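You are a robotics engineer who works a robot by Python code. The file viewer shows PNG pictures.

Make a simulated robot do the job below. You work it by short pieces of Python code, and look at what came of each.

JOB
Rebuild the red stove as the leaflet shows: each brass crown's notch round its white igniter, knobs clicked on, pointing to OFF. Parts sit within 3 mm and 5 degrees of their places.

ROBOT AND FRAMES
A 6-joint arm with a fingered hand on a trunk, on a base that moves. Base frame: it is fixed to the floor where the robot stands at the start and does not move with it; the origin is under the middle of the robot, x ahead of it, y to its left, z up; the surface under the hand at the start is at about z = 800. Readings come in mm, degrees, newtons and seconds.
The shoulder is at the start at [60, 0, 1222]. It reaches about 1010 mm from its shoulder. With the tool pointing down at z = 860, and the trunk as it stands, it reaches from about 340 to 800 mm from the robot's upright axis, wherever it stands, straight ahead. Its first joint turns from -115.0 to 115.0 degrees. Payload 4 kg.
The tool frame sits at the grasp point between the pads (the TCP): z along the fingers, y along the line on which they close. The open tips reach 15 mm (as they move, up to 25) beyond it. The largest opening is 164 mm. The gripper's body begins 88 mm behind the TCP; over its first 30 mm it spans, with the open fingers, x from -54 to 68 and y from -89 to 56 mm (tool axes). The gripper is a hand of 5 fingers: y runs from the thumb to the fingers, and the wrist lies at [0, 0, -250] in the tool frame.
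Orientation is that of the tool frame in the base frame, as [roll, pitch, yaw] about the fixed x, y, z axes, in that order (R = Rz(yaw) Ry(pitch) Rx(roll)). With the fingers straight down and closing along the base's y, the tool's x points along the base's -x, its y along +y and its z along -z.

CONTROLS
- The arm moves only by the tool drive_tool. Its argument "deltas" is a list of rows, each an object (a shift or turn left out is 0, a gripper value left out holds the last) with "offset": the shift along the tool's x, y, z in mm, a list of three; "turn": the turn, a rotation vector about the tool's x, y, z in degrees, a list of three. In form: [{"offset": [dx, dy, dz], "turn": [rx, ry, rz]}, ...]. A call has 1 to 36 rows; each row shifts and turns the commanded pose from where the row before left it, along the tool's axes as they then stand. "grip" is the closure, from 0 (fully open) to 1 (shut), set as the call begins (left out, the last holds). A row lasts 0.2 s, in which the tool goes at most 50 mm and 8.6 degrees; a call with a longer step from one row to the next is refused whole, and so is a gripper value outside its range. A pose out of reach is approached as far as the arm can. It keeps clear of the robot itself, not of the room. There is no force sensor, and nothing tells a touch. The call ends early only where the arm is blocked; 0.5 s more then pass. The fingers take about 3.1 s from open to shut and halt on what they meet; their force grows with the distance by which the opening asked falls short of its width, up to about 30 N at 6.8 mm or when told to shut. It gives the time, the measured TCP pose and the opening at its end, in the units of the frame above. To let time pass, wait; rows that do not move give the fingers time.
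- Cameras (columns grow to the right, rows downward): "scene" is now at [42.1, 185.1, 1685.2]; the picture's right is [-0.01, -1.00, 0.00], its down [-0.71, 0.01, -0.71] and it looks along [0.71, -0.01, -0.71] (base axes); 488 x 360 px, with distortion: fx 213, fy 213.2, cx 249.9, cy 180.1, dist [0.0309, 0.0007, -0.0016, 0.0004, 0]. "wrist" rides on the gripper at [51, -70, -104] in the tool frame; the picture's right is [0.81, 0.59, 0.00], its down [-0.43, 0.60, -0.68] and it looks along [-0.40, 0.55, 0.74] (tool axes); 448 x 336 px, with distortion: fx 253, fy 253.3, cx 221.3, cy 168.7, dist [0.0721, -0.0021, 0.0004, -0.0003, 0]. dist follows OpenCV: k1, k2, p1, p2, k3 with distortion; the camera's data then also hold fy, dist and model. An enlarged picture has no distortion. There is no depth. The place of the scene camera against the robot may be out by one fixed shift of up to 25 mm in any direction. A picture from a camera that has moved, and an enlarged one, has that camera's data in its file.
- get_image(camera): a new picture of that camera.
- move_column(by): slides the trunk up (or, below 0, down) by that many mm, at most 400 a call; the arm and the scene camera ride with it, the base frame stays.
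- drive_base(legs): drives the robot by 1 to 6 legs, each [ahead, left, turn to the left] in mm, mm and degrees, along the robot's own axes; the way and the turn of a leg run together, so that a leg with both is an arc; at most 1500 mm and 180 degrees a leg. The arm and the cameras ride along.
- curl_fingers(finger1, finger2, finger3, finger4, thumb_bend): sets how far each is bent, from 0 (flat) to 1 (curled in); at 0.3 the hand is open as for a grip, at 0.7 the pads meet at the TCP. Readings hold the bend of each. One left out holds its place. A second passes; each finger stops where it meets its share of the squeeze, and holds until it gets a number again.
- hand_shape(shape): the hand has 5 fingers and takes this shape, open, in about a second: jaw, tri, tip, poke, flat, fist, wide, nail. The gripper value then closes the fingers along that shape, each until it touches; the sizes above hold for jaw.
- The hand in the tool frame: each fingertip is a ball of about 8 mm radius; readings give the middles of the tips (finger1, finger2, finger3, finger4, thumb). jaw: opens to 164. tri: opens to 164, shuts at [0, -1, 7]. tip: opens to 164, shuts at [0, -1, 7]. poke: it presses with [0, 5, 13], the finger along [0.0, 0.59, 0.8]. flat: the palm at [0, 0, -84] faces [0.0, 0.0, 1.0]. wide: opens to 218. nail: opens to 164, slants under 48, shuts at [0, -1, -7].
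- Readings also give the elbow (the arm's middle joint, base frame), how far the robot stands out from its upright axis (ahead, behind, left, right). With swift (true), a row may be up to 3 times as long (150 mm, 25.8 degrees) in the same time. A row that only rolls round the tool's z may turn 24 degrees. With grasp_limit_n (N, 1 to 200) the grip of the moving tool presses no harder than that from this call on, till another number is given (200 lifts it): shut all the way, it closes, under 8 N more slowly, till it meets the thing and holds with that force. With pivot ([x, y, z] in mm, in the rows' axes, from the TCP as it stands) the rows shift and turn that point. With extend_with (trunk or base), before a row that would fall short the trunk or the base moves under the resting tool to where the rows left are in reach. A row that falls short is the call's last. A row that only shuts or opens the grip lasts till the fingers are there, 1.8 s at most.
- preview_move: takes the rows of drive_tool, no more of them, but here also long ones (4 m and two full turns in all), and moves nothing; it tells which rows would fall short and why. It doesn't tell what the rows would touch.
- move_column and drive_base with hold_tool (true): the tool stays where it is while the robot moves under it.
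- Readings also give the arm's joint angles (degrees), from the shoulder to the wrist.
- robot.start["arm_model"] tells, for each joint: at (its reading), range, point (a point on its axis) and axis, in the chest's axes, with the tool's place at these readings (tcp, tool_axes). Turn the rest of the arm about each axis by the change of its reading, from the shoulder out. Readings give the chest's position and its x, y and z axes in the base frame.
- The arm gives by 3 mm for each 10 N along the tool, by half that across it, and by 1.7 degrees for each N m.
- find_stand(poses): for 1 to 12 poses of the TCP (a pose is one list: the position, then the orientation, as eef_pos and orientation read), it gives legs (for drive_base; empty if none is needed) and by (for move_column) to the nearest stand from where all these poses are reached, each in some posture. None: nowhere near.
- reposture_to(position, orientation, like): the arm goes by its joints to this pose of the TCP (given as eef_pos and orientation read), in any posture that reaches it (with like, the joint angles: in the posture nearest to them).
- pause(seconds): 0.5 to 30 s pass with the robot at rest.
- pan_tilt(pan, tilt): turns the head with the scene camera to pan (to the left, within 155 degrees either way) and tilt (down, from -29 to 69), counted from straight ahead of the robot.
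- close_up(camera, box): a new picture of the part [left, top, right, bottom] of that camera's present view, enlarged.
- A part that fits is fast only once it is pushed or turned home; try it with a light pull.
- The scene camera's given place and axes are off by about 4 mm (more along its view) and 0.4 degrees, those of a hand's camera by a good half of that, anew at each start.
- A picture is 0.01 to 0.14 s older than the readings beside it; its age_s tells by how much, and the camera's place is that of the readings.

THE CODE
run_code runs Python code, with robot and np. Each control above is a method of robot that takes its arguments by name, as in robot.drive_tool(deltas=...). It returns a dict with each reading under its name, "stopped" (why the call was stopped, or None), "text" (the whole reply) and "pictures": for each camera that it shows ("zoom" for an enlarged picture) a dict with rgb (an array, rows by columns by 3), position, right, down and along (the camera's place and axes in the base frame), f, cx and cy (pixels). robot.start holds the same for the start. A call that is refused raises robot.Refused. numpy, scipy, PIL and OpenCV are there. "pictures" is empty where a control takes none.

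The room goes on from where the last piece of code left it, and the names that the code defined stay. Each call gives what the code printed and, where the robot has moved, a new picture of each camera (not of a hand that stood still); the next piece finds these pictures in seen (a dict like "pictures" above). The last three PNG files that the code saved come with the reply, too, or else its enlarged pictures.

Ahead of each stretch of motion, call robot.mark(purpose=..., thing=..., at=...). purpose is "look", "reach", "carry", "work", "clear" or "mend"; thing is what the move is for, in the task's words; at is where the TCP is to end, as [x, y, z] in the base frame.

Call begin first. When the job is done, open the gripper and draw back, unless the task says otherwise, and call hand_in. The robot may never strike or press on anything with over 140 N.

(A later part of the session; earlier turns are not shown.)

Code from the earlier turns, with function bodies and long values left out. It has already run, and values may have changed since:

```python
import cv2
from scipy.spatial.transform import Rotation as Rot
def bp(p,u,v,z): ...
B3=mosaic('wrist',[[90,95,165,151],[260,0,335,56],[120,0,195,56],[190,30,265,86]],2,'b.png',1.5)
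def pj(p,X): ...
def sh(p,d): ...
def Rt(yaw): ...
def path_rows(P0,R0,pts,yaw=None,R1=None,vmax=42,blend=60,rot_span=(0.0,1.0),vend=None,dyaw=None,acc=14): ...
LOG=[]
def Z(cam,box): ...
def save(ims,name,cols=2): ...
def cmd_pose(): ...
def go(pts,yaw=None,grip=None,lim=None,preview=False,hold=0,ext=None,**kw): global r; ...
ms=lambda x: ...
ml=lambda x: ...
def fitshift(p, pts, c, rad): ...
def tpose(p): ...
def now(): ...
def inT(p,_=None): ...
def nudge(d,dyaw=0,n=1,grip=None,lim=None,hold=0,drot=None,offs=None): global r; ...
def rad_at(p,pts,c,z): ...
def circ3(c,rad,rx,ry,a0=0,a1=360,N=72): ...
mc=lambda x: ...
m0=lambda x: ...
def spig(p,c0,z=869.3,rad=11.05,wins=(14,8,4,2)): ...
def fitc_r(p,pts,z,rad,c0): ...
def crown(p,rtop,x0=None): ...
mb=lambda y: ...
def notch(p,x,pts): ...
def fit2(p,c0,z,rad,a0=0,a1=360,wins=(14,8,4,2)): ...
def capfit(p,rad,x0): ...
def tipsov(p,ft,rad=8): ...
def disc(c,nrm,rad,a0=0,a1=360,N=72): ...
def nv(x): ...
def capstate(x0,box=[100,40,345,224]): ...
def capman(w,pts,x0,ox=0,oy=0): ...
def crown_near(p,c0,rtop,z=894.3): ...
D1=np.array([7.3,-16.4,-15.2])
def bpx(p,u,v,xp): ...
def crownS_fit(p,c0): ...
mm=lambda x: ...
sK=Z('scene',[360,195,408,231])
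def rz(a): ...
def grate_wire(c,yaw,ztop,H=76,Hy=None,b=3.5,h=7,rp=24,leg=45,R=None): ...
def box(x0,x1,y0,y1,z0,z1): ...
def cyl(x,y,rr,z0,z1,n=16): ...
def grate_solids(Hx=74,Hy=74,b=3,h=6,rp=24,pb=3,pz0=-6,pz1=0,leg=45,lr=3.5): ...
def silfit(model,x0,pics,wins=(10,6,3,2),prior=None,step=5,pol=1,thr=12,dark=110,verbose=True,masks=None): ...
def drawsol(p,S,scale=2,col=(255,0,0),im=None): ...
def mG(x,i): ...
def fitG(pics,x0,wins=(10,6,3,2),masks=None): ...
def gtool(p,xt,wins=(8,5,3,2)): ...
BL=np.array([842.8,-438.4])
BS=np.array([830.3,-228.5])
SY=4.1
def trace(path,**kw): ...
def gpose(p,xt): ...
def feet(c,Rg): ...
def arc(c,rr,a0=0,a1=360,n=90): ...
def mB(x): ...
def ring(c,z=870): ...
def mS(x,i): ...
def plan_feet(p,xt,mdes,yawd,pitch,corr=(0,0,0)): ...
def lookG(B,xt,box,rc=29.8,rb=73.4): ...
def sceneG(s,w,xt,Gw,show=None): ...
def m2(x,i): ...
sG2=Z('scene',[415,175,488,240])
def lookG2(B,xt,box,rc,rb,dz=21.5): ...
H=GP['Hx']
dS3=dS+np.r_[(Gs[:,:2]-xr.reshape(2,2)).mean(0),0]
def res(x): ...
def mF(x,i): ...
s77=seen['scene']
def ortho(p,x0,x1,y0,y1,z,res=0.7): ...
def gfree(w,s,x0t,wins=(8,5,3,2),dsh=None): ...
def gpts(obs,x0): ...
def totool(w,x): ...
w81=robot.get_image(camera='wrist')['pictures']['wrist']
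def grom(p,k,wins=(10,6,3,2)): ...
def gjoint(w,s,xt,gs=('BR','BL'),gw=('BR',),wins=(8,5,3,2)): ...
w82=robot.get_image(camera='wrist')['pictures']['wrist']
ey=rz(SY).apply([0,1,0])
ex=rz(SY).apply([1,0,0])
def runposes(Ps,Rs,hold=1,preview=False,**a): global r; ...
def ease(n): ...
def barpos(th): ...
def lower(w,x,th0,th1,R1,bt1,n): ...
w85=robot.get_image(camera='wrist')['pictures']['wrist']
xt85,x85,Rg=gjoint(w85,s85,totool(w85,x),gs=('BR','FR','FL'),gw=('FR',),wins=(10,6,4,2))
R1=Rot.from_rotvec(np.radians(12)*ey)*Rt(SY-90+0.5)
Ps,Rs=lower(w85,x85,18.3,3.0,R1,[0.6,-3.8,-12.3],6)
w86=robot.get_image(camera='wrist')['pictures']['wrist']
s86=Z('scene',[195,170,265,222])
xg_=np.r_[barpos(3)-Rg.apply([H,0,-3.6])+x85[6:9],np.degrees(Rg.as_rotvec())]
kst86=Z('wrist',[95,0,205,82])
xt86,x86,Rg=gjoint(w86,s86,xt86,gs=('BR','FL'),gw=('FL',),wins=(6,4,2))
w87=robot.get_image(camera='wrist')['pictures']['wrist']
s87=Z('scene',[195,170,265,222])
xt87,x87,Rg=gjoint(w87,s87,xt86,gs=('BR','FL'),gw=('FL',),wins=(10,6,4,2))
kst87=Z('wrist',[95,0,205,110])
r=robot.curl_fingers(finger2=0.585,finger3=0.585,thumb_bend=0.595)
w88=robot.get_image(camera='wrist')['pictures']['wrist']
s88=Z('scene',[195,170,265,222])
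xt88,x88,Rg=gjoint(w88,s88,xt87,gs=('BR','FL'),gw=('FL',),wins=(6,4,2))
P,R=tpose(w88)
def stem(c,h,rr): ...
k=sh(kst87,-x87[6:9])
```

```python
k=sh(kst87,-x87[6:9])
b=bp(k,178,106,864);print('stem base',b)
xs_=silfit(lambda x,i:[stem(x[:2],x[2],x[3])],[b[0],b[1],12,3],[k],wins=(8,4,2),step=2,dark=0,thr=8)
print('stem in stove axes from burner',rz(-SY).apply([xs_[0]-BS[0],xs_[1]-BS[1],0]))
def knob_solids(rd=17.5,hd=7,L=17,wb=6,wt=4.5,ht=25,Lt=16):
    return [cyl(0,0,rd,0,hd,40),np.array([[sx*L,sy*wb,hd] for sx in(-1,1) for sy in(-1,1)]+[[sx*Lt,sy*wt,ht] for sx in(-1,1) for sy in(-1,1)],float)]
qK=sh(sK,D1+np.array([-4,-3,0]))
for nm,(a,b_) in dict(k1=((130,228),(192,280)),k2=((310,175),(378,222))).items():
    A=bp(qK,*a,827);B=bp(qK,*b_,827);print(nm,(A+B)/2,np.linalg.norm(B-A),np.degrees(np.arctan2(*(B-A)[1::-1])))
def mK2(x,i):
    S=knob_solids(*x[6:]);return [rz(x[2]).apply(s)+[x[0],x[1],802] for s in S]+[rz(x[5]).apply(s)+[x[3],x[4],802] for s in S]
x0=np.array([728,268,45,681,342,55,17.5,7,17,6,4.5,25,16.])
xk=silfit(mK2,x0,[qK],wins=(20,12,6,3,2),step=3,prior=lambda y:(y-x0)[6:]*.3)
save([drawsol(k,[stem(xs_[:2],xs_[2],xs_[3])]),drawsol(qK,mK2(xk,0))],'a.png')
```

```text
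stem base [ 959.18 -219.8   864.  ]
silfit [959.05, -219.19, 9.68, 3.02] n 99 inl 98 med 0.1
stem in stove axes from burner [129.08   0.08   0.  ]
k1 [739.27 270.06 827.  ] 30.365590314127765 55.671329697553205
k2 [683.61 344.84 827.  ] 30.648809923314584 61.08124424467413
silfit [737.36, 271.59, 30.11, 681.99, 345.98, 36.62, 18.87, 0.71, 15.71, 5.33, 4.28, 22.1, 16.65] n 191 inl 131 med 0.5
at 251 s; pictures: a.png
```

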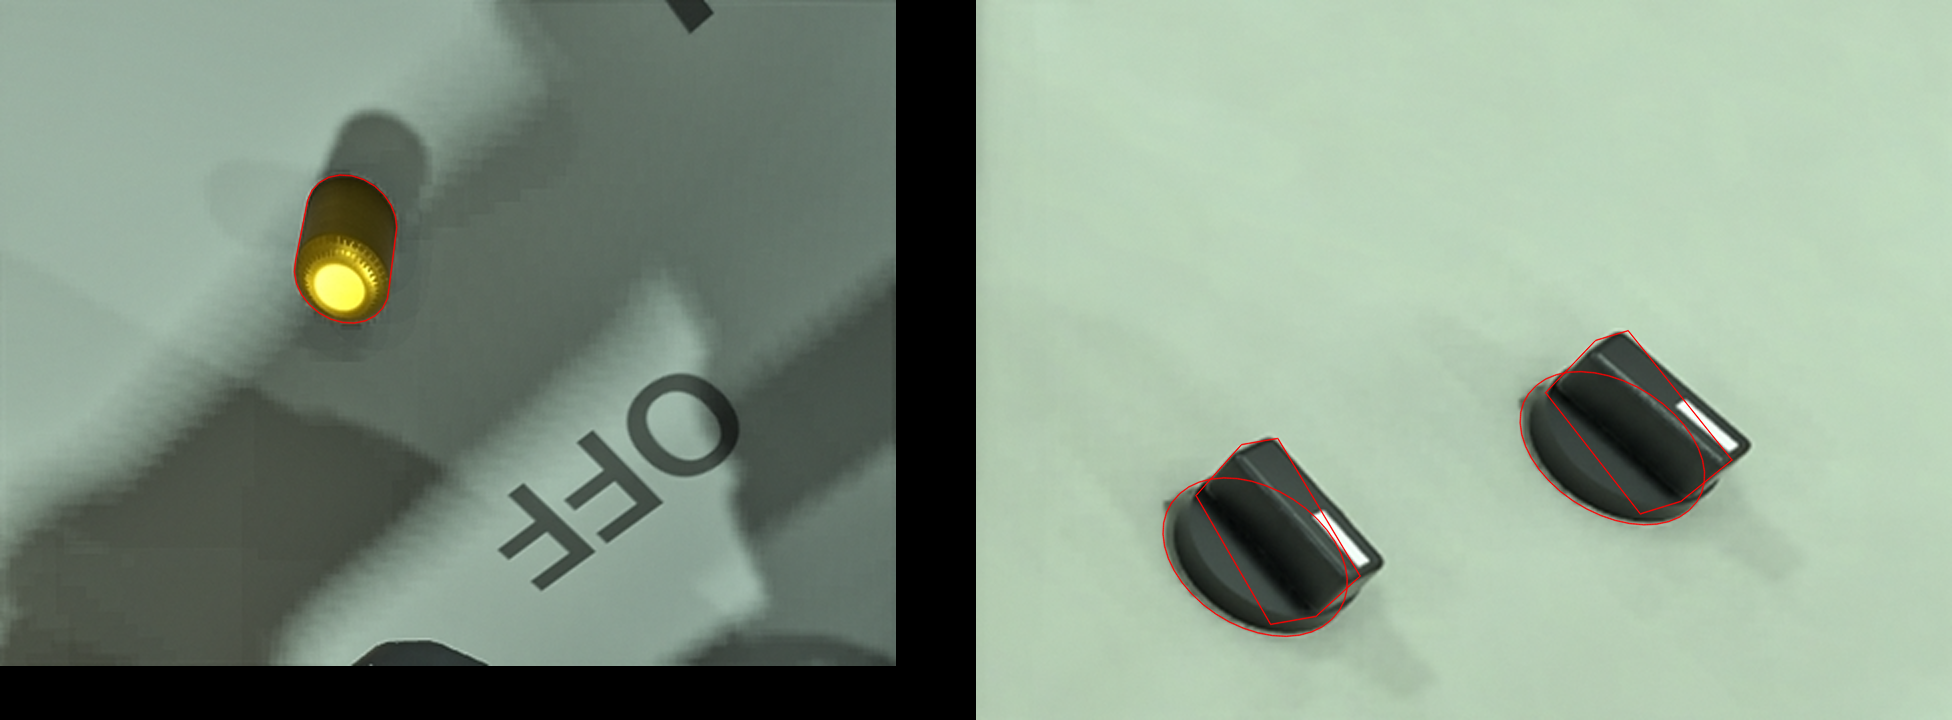

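```python
ims=[]
for p in (sh(s77,D1+dS3),sh(sG2,D1),w81,w82):
    im=ortho(p,560,900,0,460,808,res=0.8)
    for c_ in ((706,157),(832,343),(739,270),(661,229)):cv2.circle(im,(int((c_[1]-0)/.8),int((c_[0]-560)/.8)),13,(255,0,0),1)
    ims.append(im)
save([ims[0],ims[2]],'a.png')
print(type(B3),[ (np.round(b['position']),b['rgb'].shape) for b in B3])
save([b['rgb'] for b in B3],'b.png')
```

```text
<class 'list'> [(array([ 792.,  384., 1163.]), (333, 448, 3)), (array([ 792.,  384., 1163.]), (333, 448, 3)), (array([ 792.,  384., 1163.]), (333, 448, 3)), (array([ 792.,  384., 1163.]), (333, 448, 3))]
at 251 s; pictures: a.png, b.png
```

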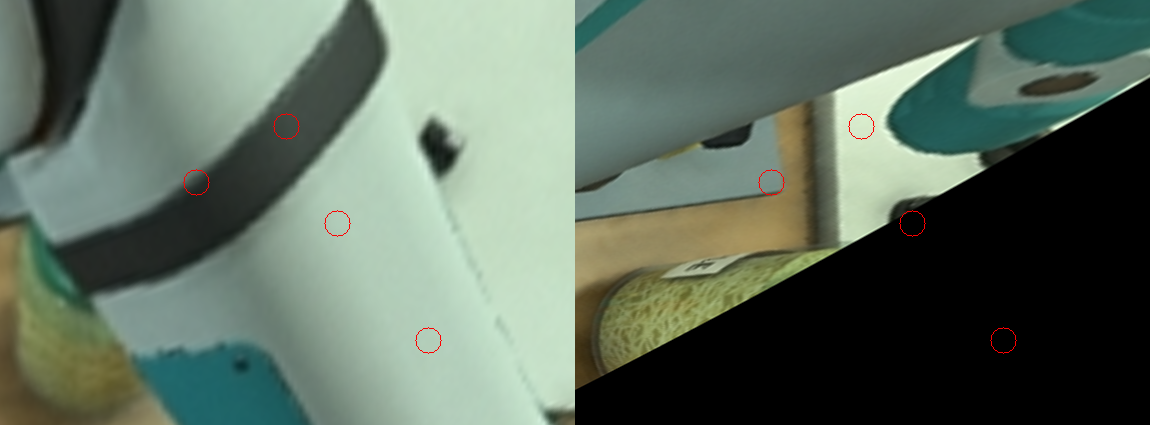

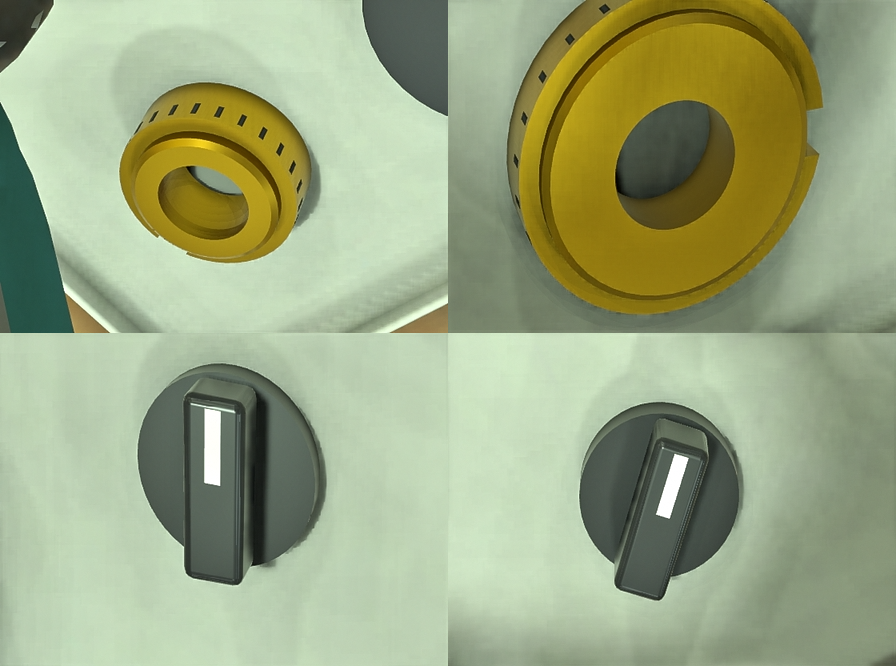

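```python
def knob_solids(rd=17.5,hd=7,L=16,w=5,ht=25,ch=1.2):
    pts=[[sx*(L-a),sy*(w-b),z] for sx in(-1,1) for sy in(-1,1) for a,b,z in((0,ch,hd),(ch,0,hd),(0,ch,ht-ch),(ch,0,ht-ch),(ch,ch,ht))]
    return [cyl(0,0,rd,0,hd,48),np.array(pts,float)]
for p,(a,b_) in ((B3[2],((213,575-333),(213,405-333))),(B3[3],((640-448,595-333),(682-448,452-333)))):
    A=bp(p,*a,827);B=bp(p,*b_,827);print((A+B)/2,np.linalg.norm(B-A),np.degrees(np.arctan2(*(B-A)[1::-1])))
pics=[B3[2],B3[3],qK]
def mK3(x,i):
    S=knob_solids(*x[10:]);put=lambda c,a:[rz(a).apply(s)+[c[0],c[1],802] for s in S]
    return put(x[0:2],x[8]) if i==0 else put(x[2:4],x[9]) if i==1 else put(x[4:6],x[8])+put(x[6:8],x[9])
c1=(bp(B3[2],213,242,827)+bp(B3[2],213,72,827))/2;c2=(bp(B3[3],192,262,827)+bp(B3[3],234,119,827))/2
x0=np.array([*c1[:2],*c2[:2],739,270,683.6,344.8,55.7,61,17.5,7,16,5,25])
xk=silfit(mK3,x0,pics,wins=(10,6,3,2),step=3,dark=135,prior=lambda y:(y-x0)[10:]*.2)
save([drawsol(p,mK3(xk,i)) for i,p in enumerate(pics)],'a.png')
```

```text
[685.32 347.08 827.  ] 30.68742573325514 52.2134071387154
[739.75 274.16 827.  ] 31.621323274029358 45.85328198821952
silfit [684.12, 346.14, 739.59, 273.25, 736.59, 272.08, 681.29, 346.4, 51.59, 51.5, 18.81, 4.05, 15.89, 5.76, 23.92] n 592 inl 396 med 0.45
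at 251 s; pictures: a.png
```

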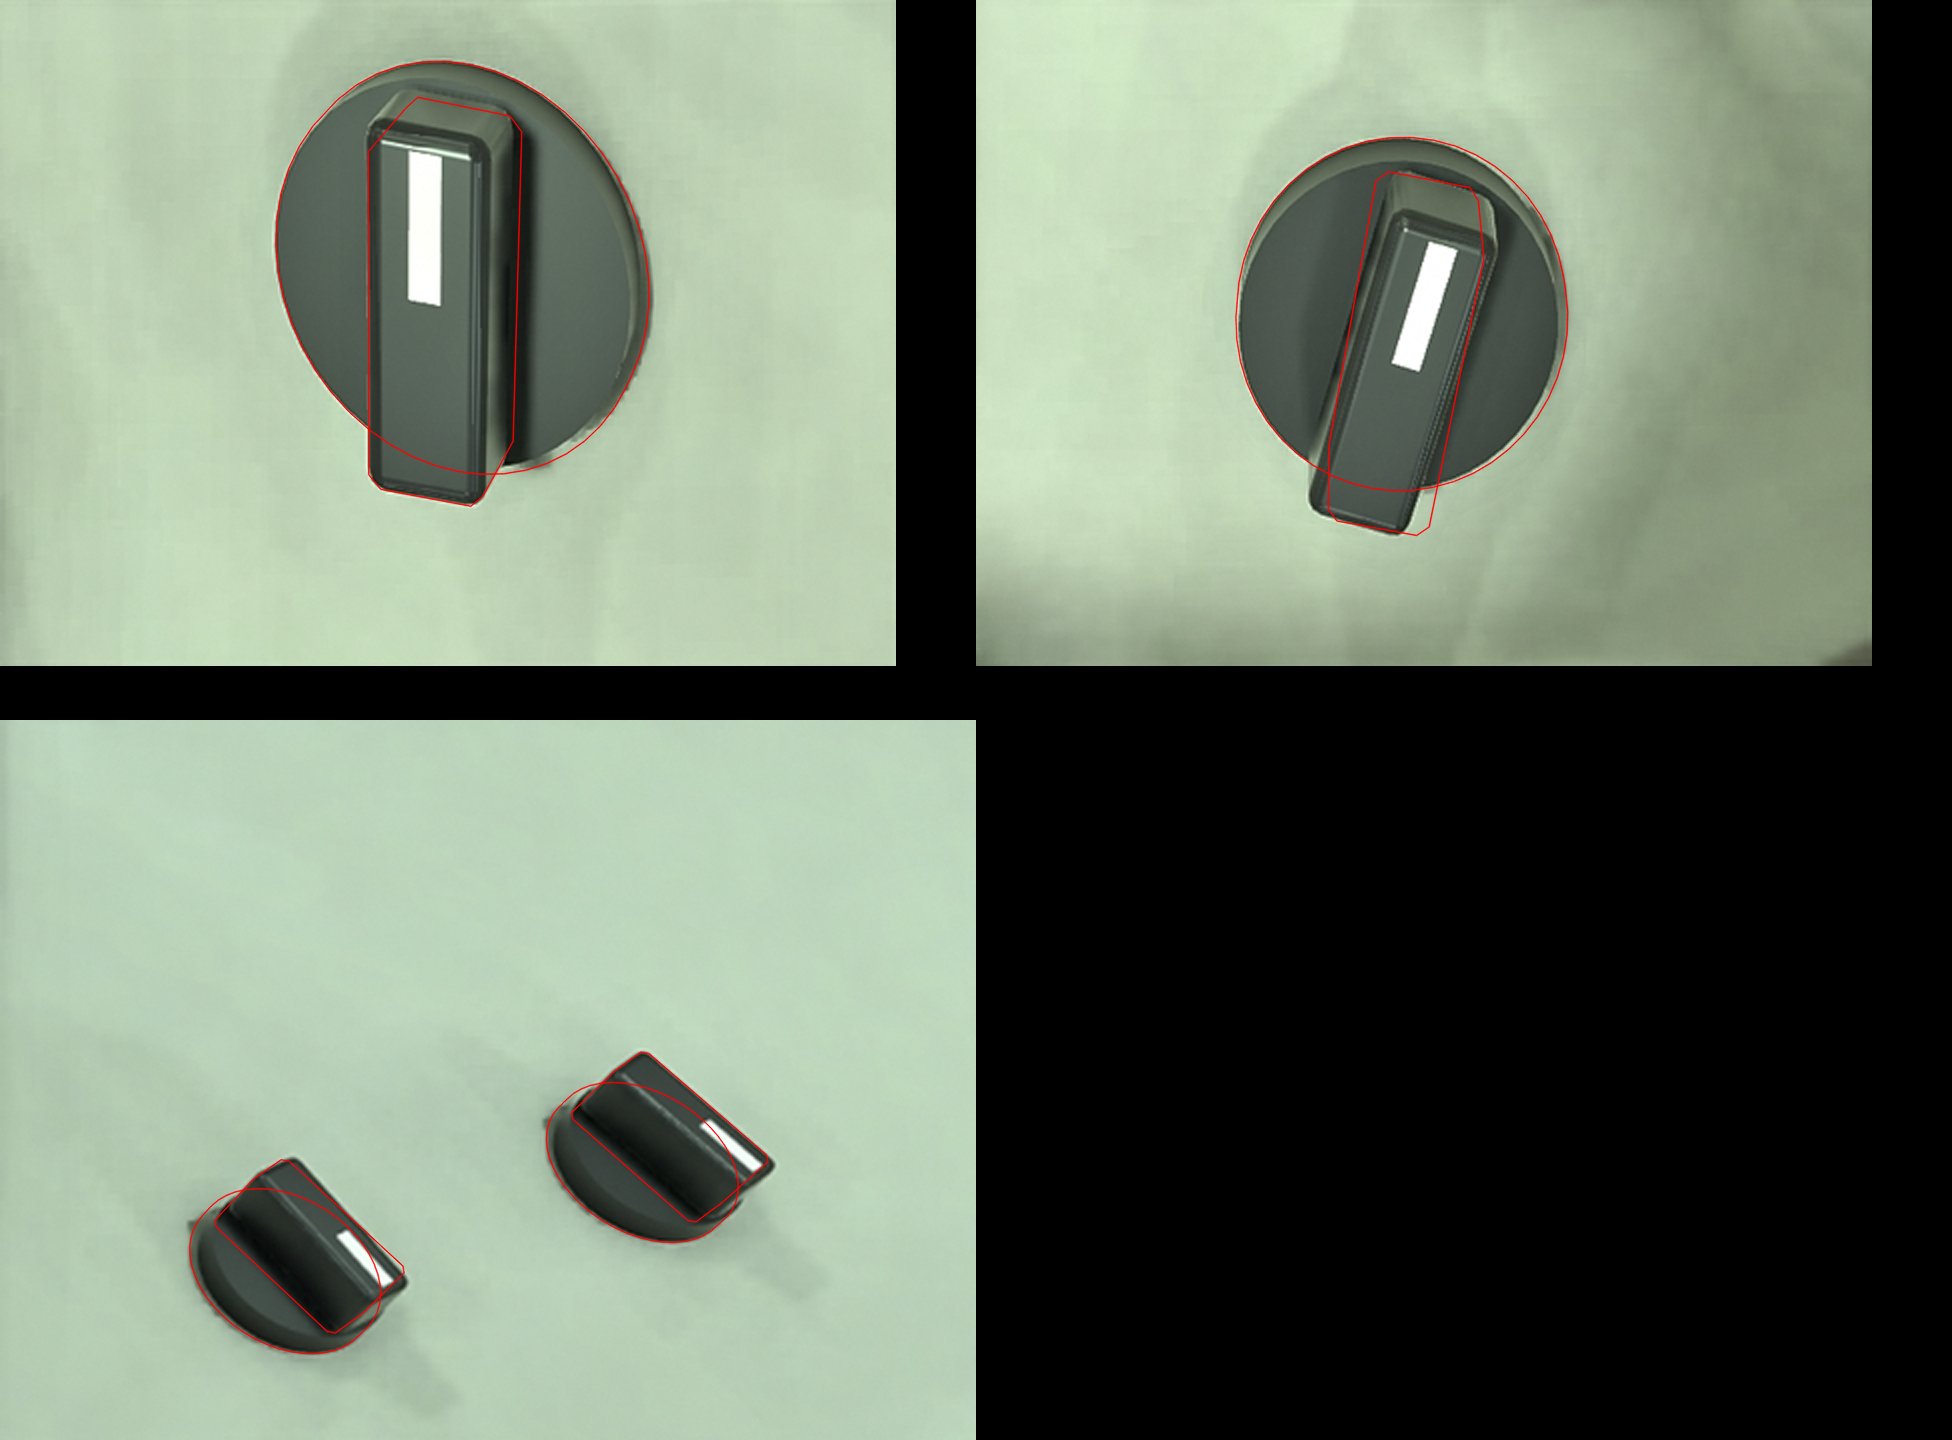

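```python
def handpts():
    ft=np.array(r['fingertips']);out=[]
    for tp in ft:
        u=tp[:2]/np.linalg.norm(tp[:2]);b=np.r_[u*42,-98];rr=np.linalg.norm(tp[:2])
        mid=np.r_[u*max(0.5*(42+rr)+(118-rr)*.27,50),-45];dip=np.r_[u*(rr+(95-min(rr,95))*.27),tp[2]-17]
        out+=[(tp,11),(dip,12),(mid,13),(b,18)]
    return out+[(np.array([51,-70,-104.]),28),(np.array([0,0,-120.]),62)]
def jarclear(path,**kw):
    P,R=cmd_pose();rows=path_rows(P,R,path,**kw);best=1e9;hp=handpts()
    for q in rows:
        P=P+R.apply(q['offset']);R=R*Rot.from_rotvec(np.radians(q['turn']))
        for c,rad in hp:
            X=P+R.apply(c);dr=max(np.hypot(X[0]-828,X[1]-70)-60,0);dz=max(X[2]-1030,0);best=min(best,np.hypot(dr,dz)-rad)
    return len(rows),round(best,1)
K1=np.array([738.5,272.5]);K2=np.array([683.5,346.0])
robot.mark(purpose='reach',thing='first knob',at=[738.5,272.5,827])
nudge(None,offs=[[0,.4,3],[0,.3,6],[0,0,10],[0,0,14]]);print(r['fingertips'])
path=[[895,-200,1040],[850,-60,1090],[770,215,1090],[738.5,272.5,985],[738.5,271.5,868]]
kw=dict(R1=Rt(-133.5),blend=90,vmax=44,rot_span=(0.05,0.8))
print(jarclear(path,**kw))
w89=robot.get_image(camera='wrist')['pictures']['wrist'];s89=Z('scene',[195,170,265,222])
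xt89,x89,Rg=gjoint(w89,s89,totool(w89,np.r_[x88[:3]+x88[6:9],x88[3:6]]),gs=('BR','FL'),gw=('FL',),wins=(8,6,4,2))
```

```text
t 252.4 pos [900.1, -219.4, 926.3] ori [167.9, -0.1, -85.2] w 98.6 stopped None j [-48.5, 40.5, 0.0, 101.0, -18.0, 32.0, 66.5] chest [1310.3, 243.7, 1221.7] {}
settled [ 899.27 -220.56  926.11] [167.76  -0.05 -85.28] moved [ 1.79  1.78 32.4 ] asked [ 0.   0.7 33. ]
[[112.0, -36.9, -10.7], [18.8, 26.6, 7.3], [-18.4, 25.3, 5.5], [-111.4, -36.2, -11.0], [-0.1, -31.8, 7.3]]
(20, np.float64(38.9))
silfit [828.05, -226.98, 907.69, -0.07, -0.21, 3.69] n 421 inl 377 med 0.12
silfit [830.52, -227.3, 910.67, 0.09, -0.12, 3.51, -2.56, 0.34, -3.02, -1.41, -0.65, -1.77] n 1047 inl 891 med 0.19
pitch 0.1 bar az 93.5 bar slope 0.1
FL foot - grommet top [-0.3  0.3 -2.4]
FR foot - grommet top [ 1.2  0.7 -2.2]
BR foot - grommet top [ 0.9  2.2 -2.5]
BL foot - grommet top [-0.6  1.9 -2.8]
front bar in tool [ 2.1  -8.16 20.59]
at 252 s; pictures: scene, wrist, b.png
```

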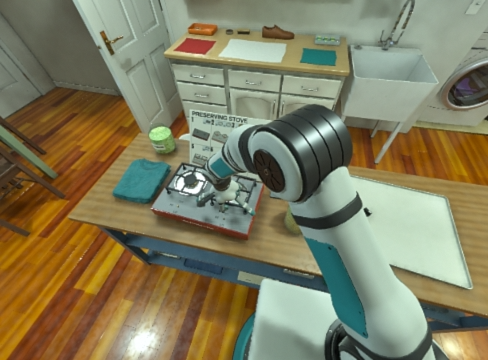

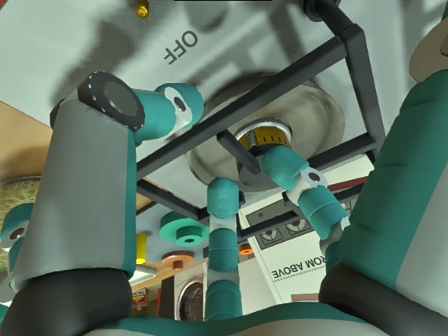

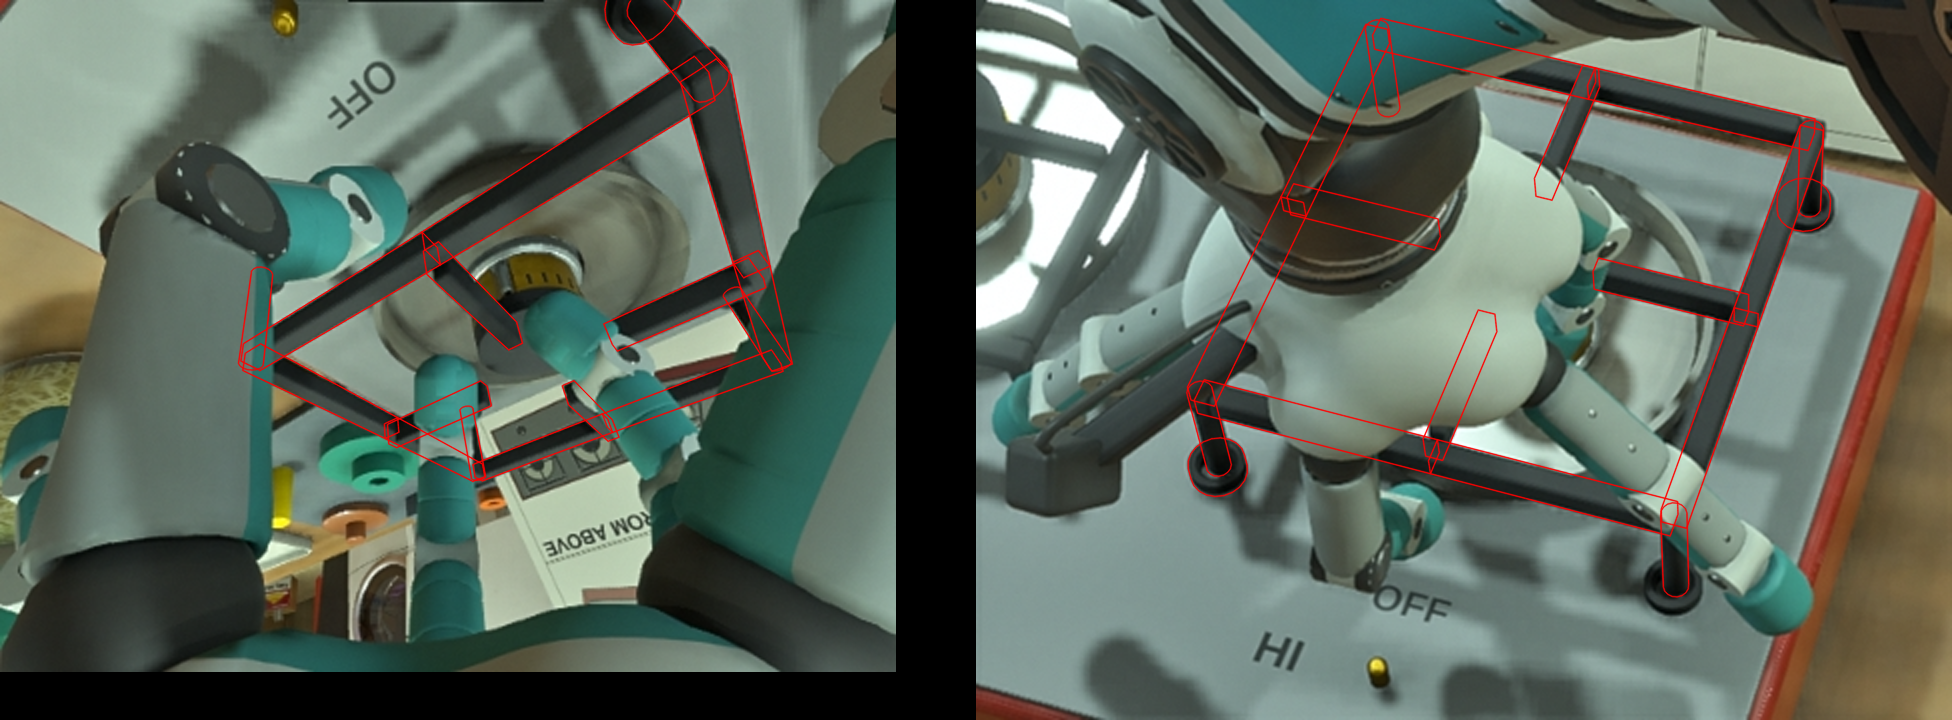

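```python
go(path,**kw)
w90=robot.get_image(camera='wrist')['pictures']['wrist']
u=pj(w90,[[*K1,815]])[0];k90=Z('wrist',[u[0]-56,u[1]-42,u[0]+56,u[1]+42])
s90=Z('scene',[148,160,272,245]);s90b=Z('scene',[205,175,263,218])
save([cv2.resize(s90['rgb'],None,fx=2,fy=2,interpolation=cv2.INTER_CUBIC),cv2.resize(s90b['rgb'],None,fx=2,fy=2,interpolation=cv2.INTER_CUBIC)],'a.png')
def mK(x,i):
    return [rz(x[2]).apply(s)+[x[0],x[1],802] for s in knob_solids(*x[3:])]
x0=np.array([*K1,46.5,18.3,5.5,16,5.7,24])
xk1=silfit(mK,x0,[k90],wins=(24,14,8,4,2),step=3,dark=135,prior=lambda y:(y-x0)[3:]*.2)
save([drawsol(k90,mK(xk1,0))],'b.png')
```

```text
t 257.3 pos [737.5, 271.8, 867.0] ori [179.9, 0.0, -133.5] w 98.6 stopped None j [11.7, 44.4, 0.0, 105.2, 0.1, 30.3, 39.6] chest [1309.5, 246.8, 1221.7] {}
err [-1.   0.3 -1. ] rows 20
silfit [738.77, 274.9, 44.96, 17.95, 8.06, 16.83, 5.84, 23.71] n 170 inl 161 med 0.08
at 257 s; pictures: scene, wrist, a.png, b.png
```

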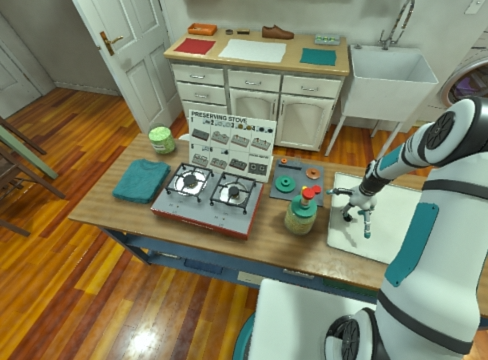

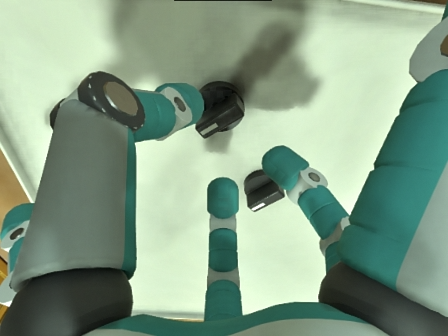

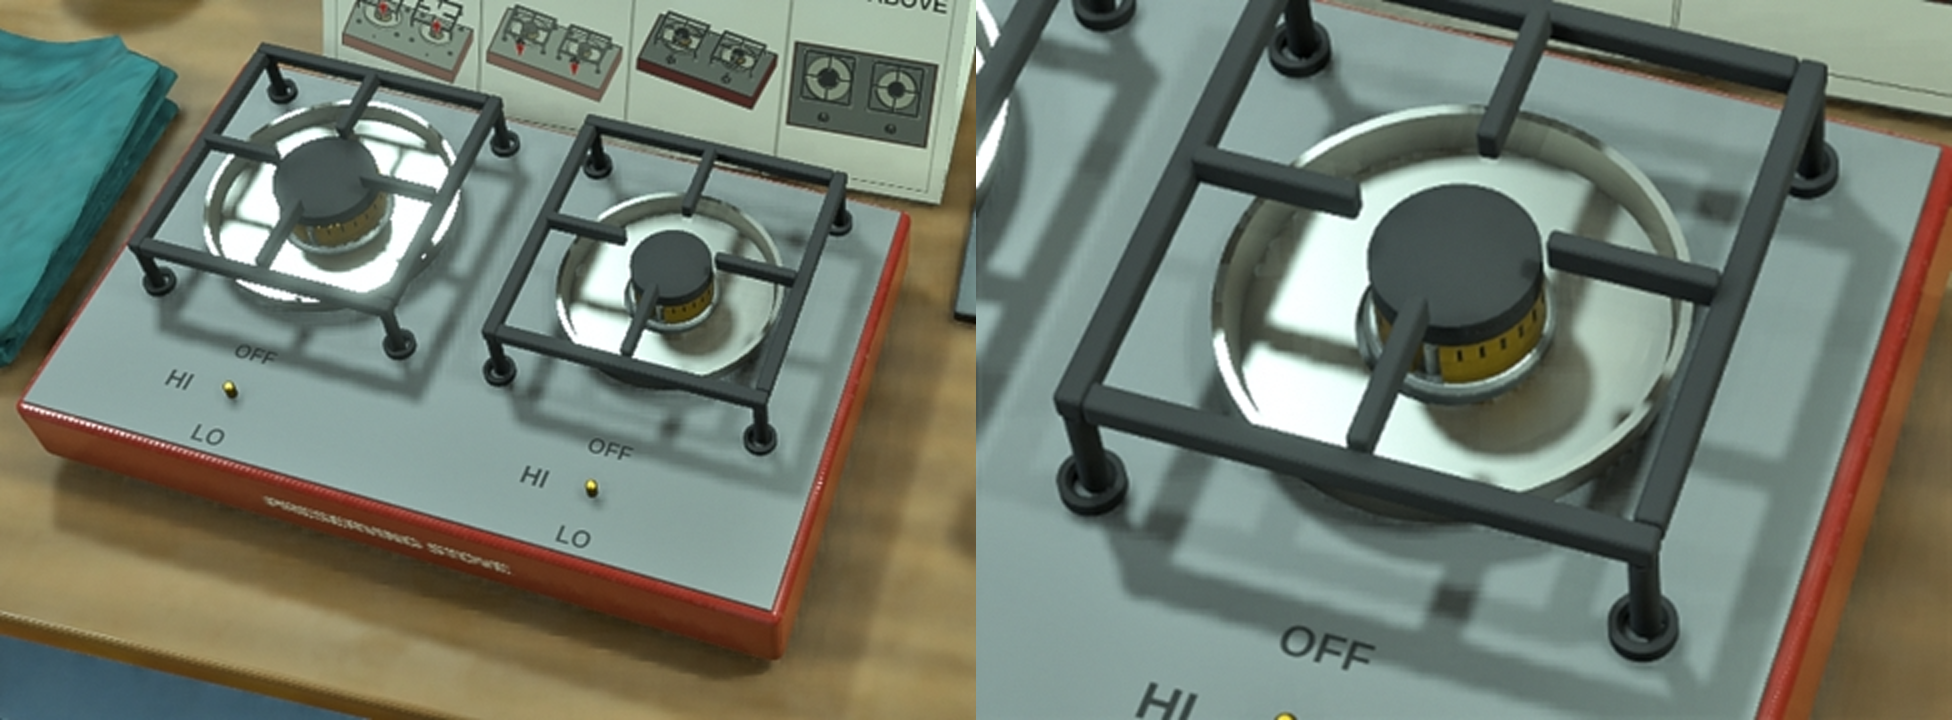

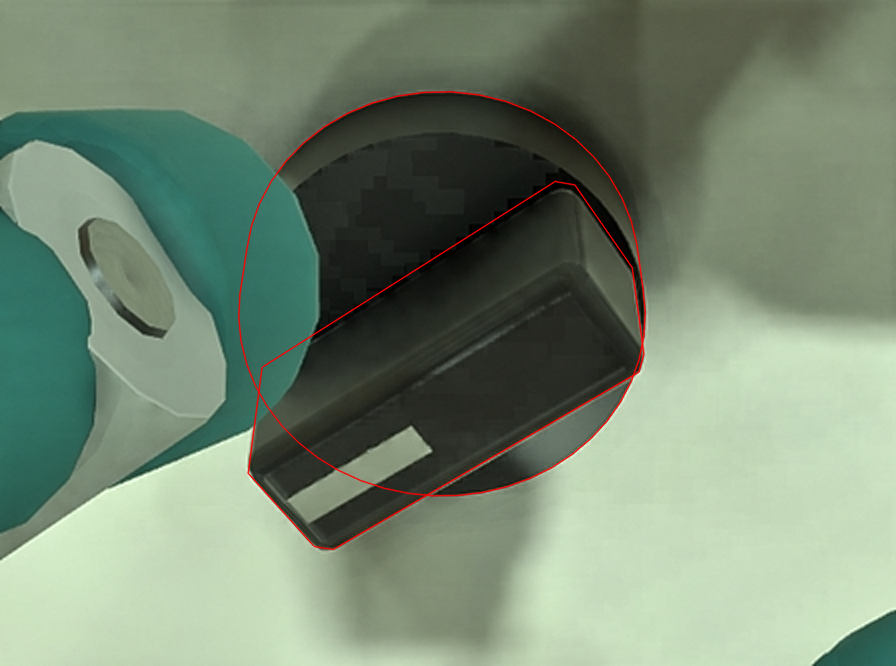

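```python
KD=xk1[3:].copy();KS=knob_solids(*KD)
def ktool(xt,box=None,wins=(16,10,6,3,2),tilt=True,name='b.png'):
    """knob in the tool frame: centre of its underside, yaw (0 = pointer along -x of the tool), tilts"""
    w=robot.get_image(camera='wrist')['pictures']['wrist'];u=pj(inT(w),[np.array(xt[:3])-[0,0,10]])[0]
    k=Z('wrist',[u[0]-60,u[1]-45,u[0]+60,u[1]+45] if box is None else box);q=inT(k)
    def m(x,i):
        R=Rot.from_euler('x',180,degrees=True)*rz(180+x[3])*Rot.from_euler('xy',x[4:6],degrees=True);return [R.apply(s)+x[:3] for s in KS]
    x=silfit(m,xt,[q],wins=wins,step=3,dark=135,prior=lambda y:np.r_[y[4:6]*(0.3 if tilt else 30)])
    if name:save([drawsol(q,m(x,0))],name)
    return x,w,k
P0,R0=tpose(w90);Rd=Rt(xk1[2]-180);tg=np.r_[xk1[:2],827.5]-Rd.apply([1.0,-0.7,0]);d=tg-P0;print(P0,tg,d,cmd_pose()[0])
nudge(None,offs=[d*[.4,.4,.2],d*[.45,.45,.33],d*[.15,.15,.27],d*[0,0,.14],d*[0,0,.06]],dyaw=xk1[2]-180-R0.as_euler('xyz',degrees=True)[2])
xt,w91,k91=ktool([1,-.7,25.5,0,0,0],tilt=False)
```

```text
[738.69 270.43 866.72] [738.98 276.1  827.5 ] [  0.29   5.67 -39.22] [738.74 271.37 868.13]
t 258.8 pos [739.1, 277.2, 828.0] ori [-179.9, 0.2, -135.0] w 98.6 stopped None j [12.3, 49.5, 0.0, 103.3, -0.1, 27.4, 40.7] chest [1309.4, 246.9, 1221.7] {}
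settled [740.   277.39 829.47] [ 179.99    0.3  -134.99] moved [  1.31   6.96 -37.24] asked [  0.29   5.67 -39.22]
silfit [2.07, 0.74, 26.33, -0.02, -0.01, 0.01] n 210 inl 187 med 0.17
at 259 s; pictures: scene, wrist, b.png
```

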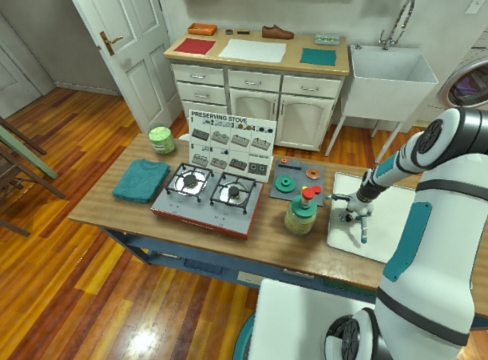

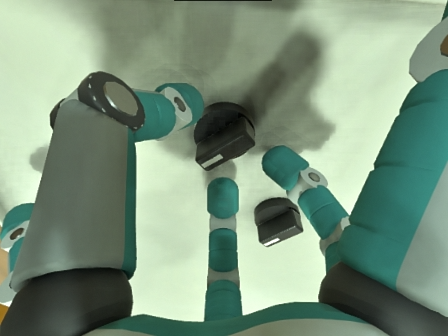

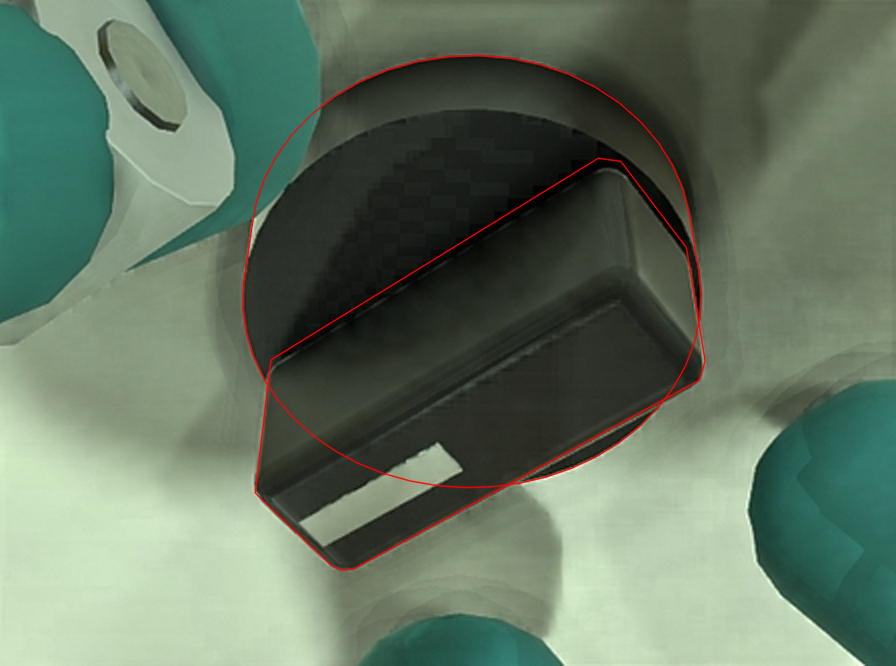

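```python
P,R=tpose(w91)
nudge(R.apply([0.9,1.1,0.6]),lim=16)
r=robot.curl_fingers(finger2=0.74,finger3=0.74,thumb_bend=0.74,finger4=0.24);LOG.append(r);print(r['fingertips'],r['bend'])
xt92,w92,k92=ktool([1,-.7,25.7,0,0,0])
```

```text
t 259.3 pos [738.1, 275.9, 827.6] ori [-179.9, 0.3, -135.0] w 98.6 stopped None j [12.2, 49.7, 0.0, 102.9, -0.1, 27.5, 40.8] chest [1309.4, 246.8, 1221.7] {}
settled [737.98 276.45 827.18] [ 179.95    0.25 -134.85] moved [-2.02 -0.94 -2.3 ] asked [-1.41  0.14 -0.6 ]
[[112.0, -36.9, -10.7], [11.9, 18.2, 8.6], [-13.7, 17.8, 9.1], [-92.5, -30.4, 2.7], [-0.4, -6.9, 5.5]] [0.0, 0.62, 0.62, 0.24, 0.69]
silfit [2.71, 0.23, 20.45, 3.69, 10.14, -1.57] n 89 inl 64 med 0.33
at 261 s; pictures: scene, wrist, b.png
```

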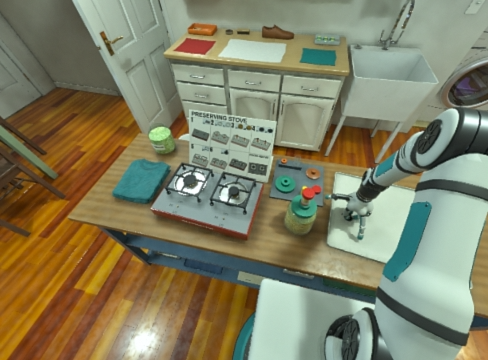

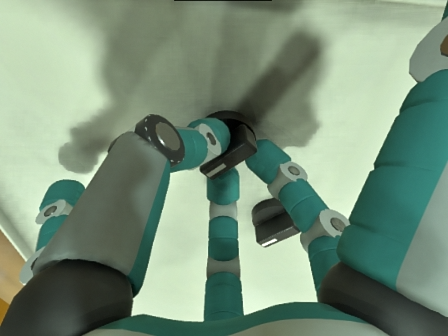

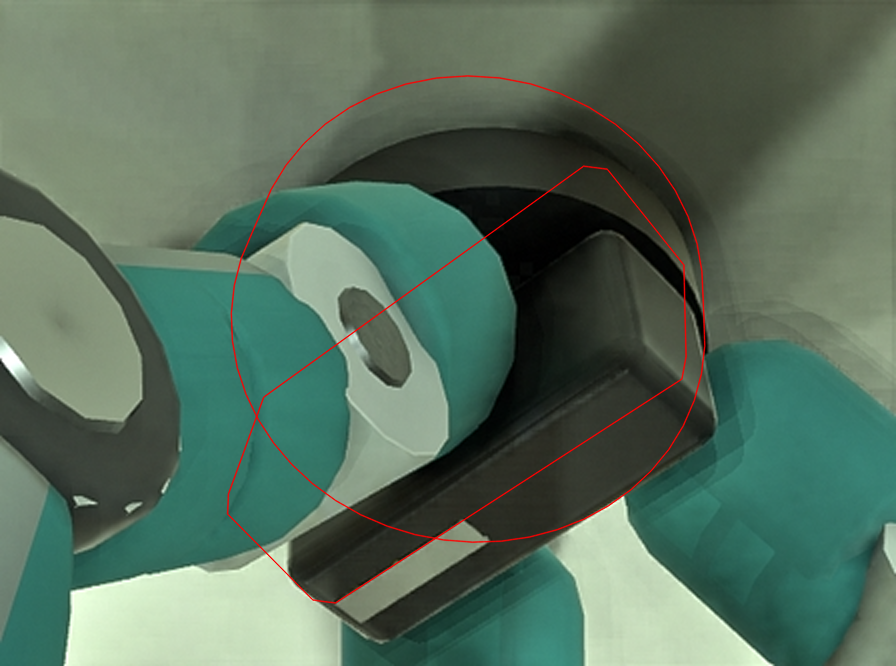

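```python
xt92,w92,k92=ktool([1,6,25.5,0,0,0],wins=(12,8,5,3,2))
print(r['text'])
sK92=Z('scene',[330,195,384,235]);save([cv2.resize(sK92['rgb'],None,fx=2,fy=2,interpolation=cv2.INTER_CUBIC)],'a.png')
```

```text
silfit [0.22, 4.33, 25.06, 5.17, -4.31, 0.68] n 143 inl 124 med 0.38
clock: 260.6
eef_pos: [738.3, 276.2, 829.4]
orientation: [-179.9, 0.2, -135.0]
width: 102.1
shape: fingers
bend: [0.0, 0.62, 0.62, 0.24, 0.69]
fingertips: [[112.0, -36.9, -10.7], [11.9, 18.2, 8.6], [-13.7, 17.8, 9.1], [-92.5, -30.4, 2.7], [-0.4, -6.9, 5.5]]
joint angles: [12.2, 49.6, 0.0, 103.0, -0.1, 27.5, 40.9]
elbow: [961.0, 260.5, 1421.4]
trunk travel left (down, up): [-750.0, 240.0]
robot x, y, heading: [1311.5, 250.5, -172.1]
stands out: [644.0, 321.0, 308.0, 308.0]
chest position: [1309.8, 246.8, 1221.8]
chest axes: [[-0.9904, -0.1381, -0.0016], [0.1381, -0.9904, -0.0005], [-0.0015, -0.0007, 1.0]]
head pan, tilt: [12.1, 51.9]
at 261 s; pictures: b.png, a.png
```

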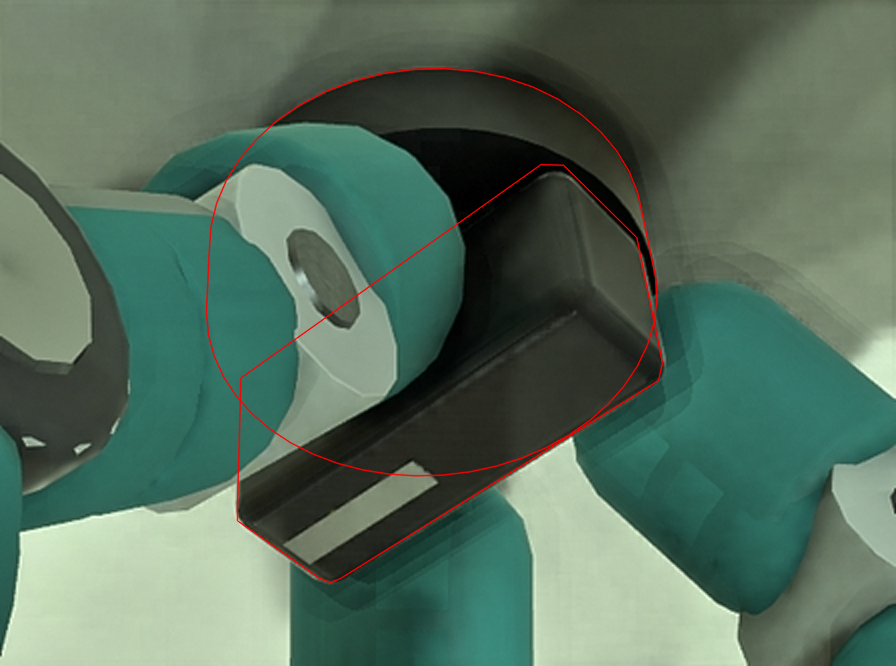

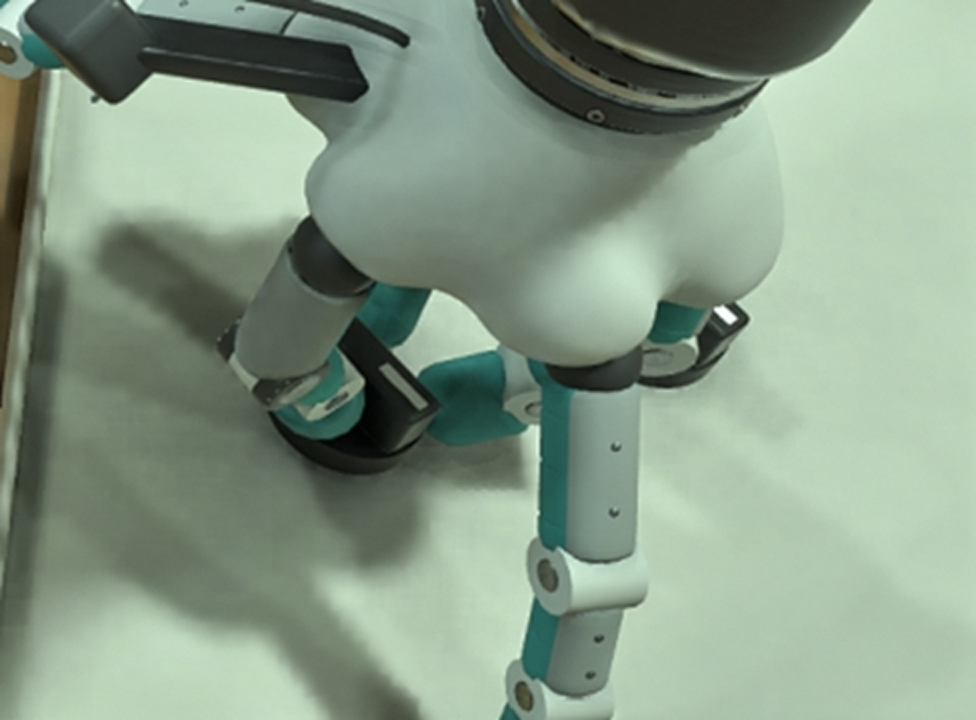

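```python
STL=np.r_[BL,0]+129*ex;STS=np.r_[BS,0]+129*ex;print(STL,STS)
robot.mark(purpose='carry',thing='first knob',at=[STL[0],STL[1],890])
nudge(None,offs=[[0,0,4],[0,0,8],[0,0,12],[0,0,12]],hold=1);print(r['fingertips'],r['bend'])
xt93,w93,k93=ktool(xt92,wins=(12,8,5,3,2))
sK93=Z('scene',[330,190,384,230]);save([cv2.resize(sK93['rgb'],None,fx=2,fy=2,interpolation=cv2.INTER_CUBIC)],'a.png')
```

```text
[ 971.47 -429.18    0.  ] [ 958.97 -219.28    0.  ]
t 261.8 pos [738.3, 274.5, 864.3] ori [-179.9, 0.2, -135.0] w 103.6 stopped None j [12.0, 44.9, 0.0, 104.8, -0.1, 30.4, 41.0] chest [1309.8, 246.8, 1221.7] {}
settled [738.14 275.17 863.48] [ 179.88    0.27 -134.87] moved [ 0.38 -1.57 33.53] asked [ 0.  0. 36.]
[[112.0, -36.9, -10.7], [12.2, 20.9, 10.9], [-12.9, 22.9, 11.9], [-92.5, -30.4, 2.7], [0.9, 0.7, 0.1]] [0.0, 0.61, 0.6, 0.24, 0.75]
silfit [-0.26, 6.99, 24.81, 1.29, 0.03, 0.72] n 94 inl 68 med 0.34
at 262 s; pictures: scene, wrist, b.png, a.png
```

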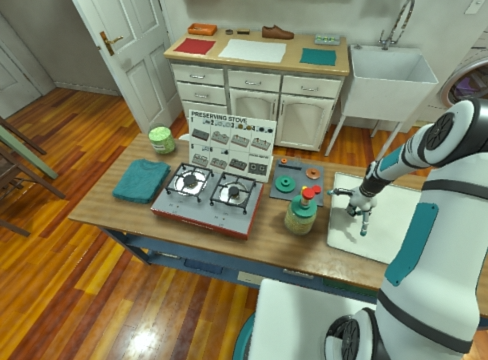

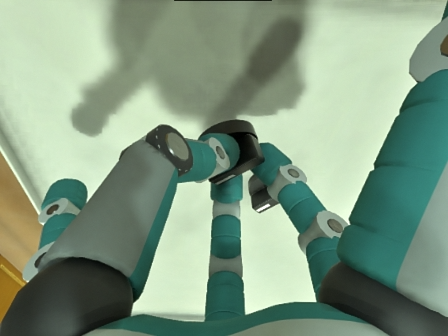

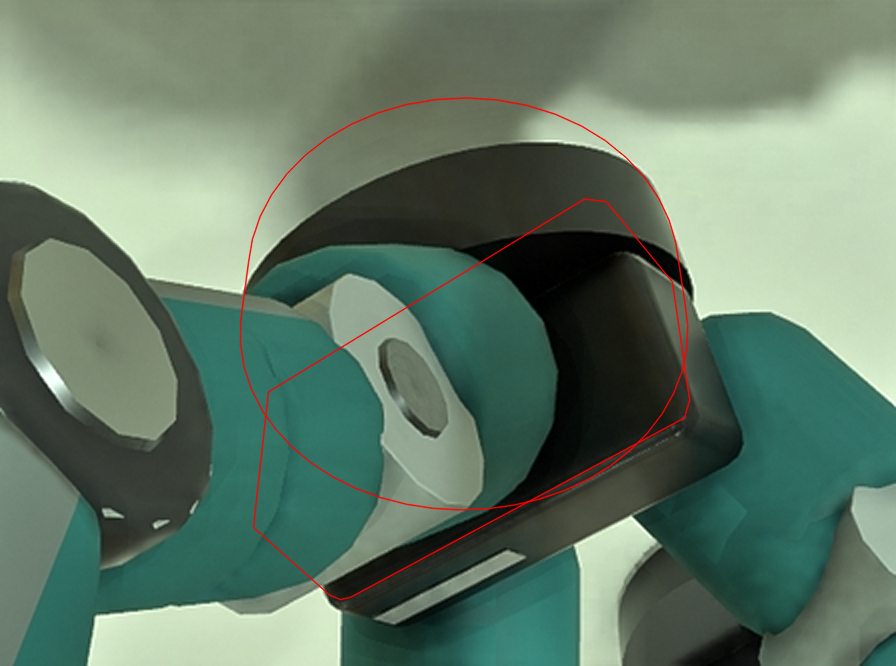

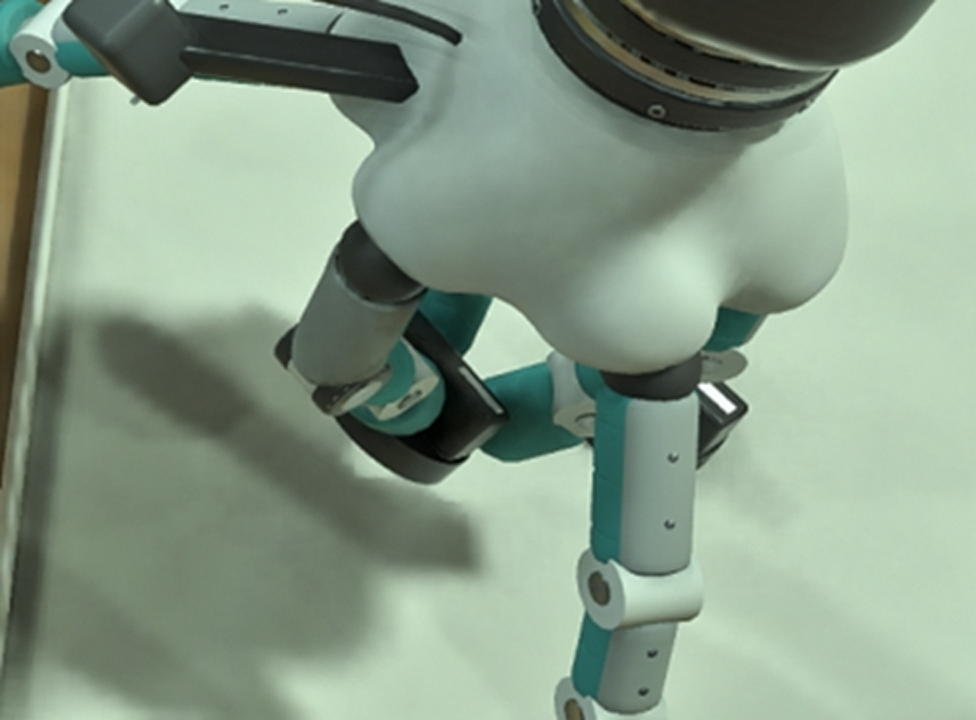

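```python
xt93,w93,k93=ktool([0,4,26,2,-25,0],wins=(12,8,5,3,2))
def kR(x):return Rot.from_euler('x',180,degrees=True)*rz(180+x[3])*Rot.from_euler('xy',x[4:6],degrees=True)
V=kR(xt93).apply(np.vstack(KS))+xt93[:3];print('lowest',V[V[:,2].argmax()])
```

```text
silfit [-0.45, 7.21, 23.44, 0.69, -1.84, -6.42] n 100 inl 53 med 0.67
lowest [16.81 11.65 25.53]
at 262 s; pictures: b.png
```

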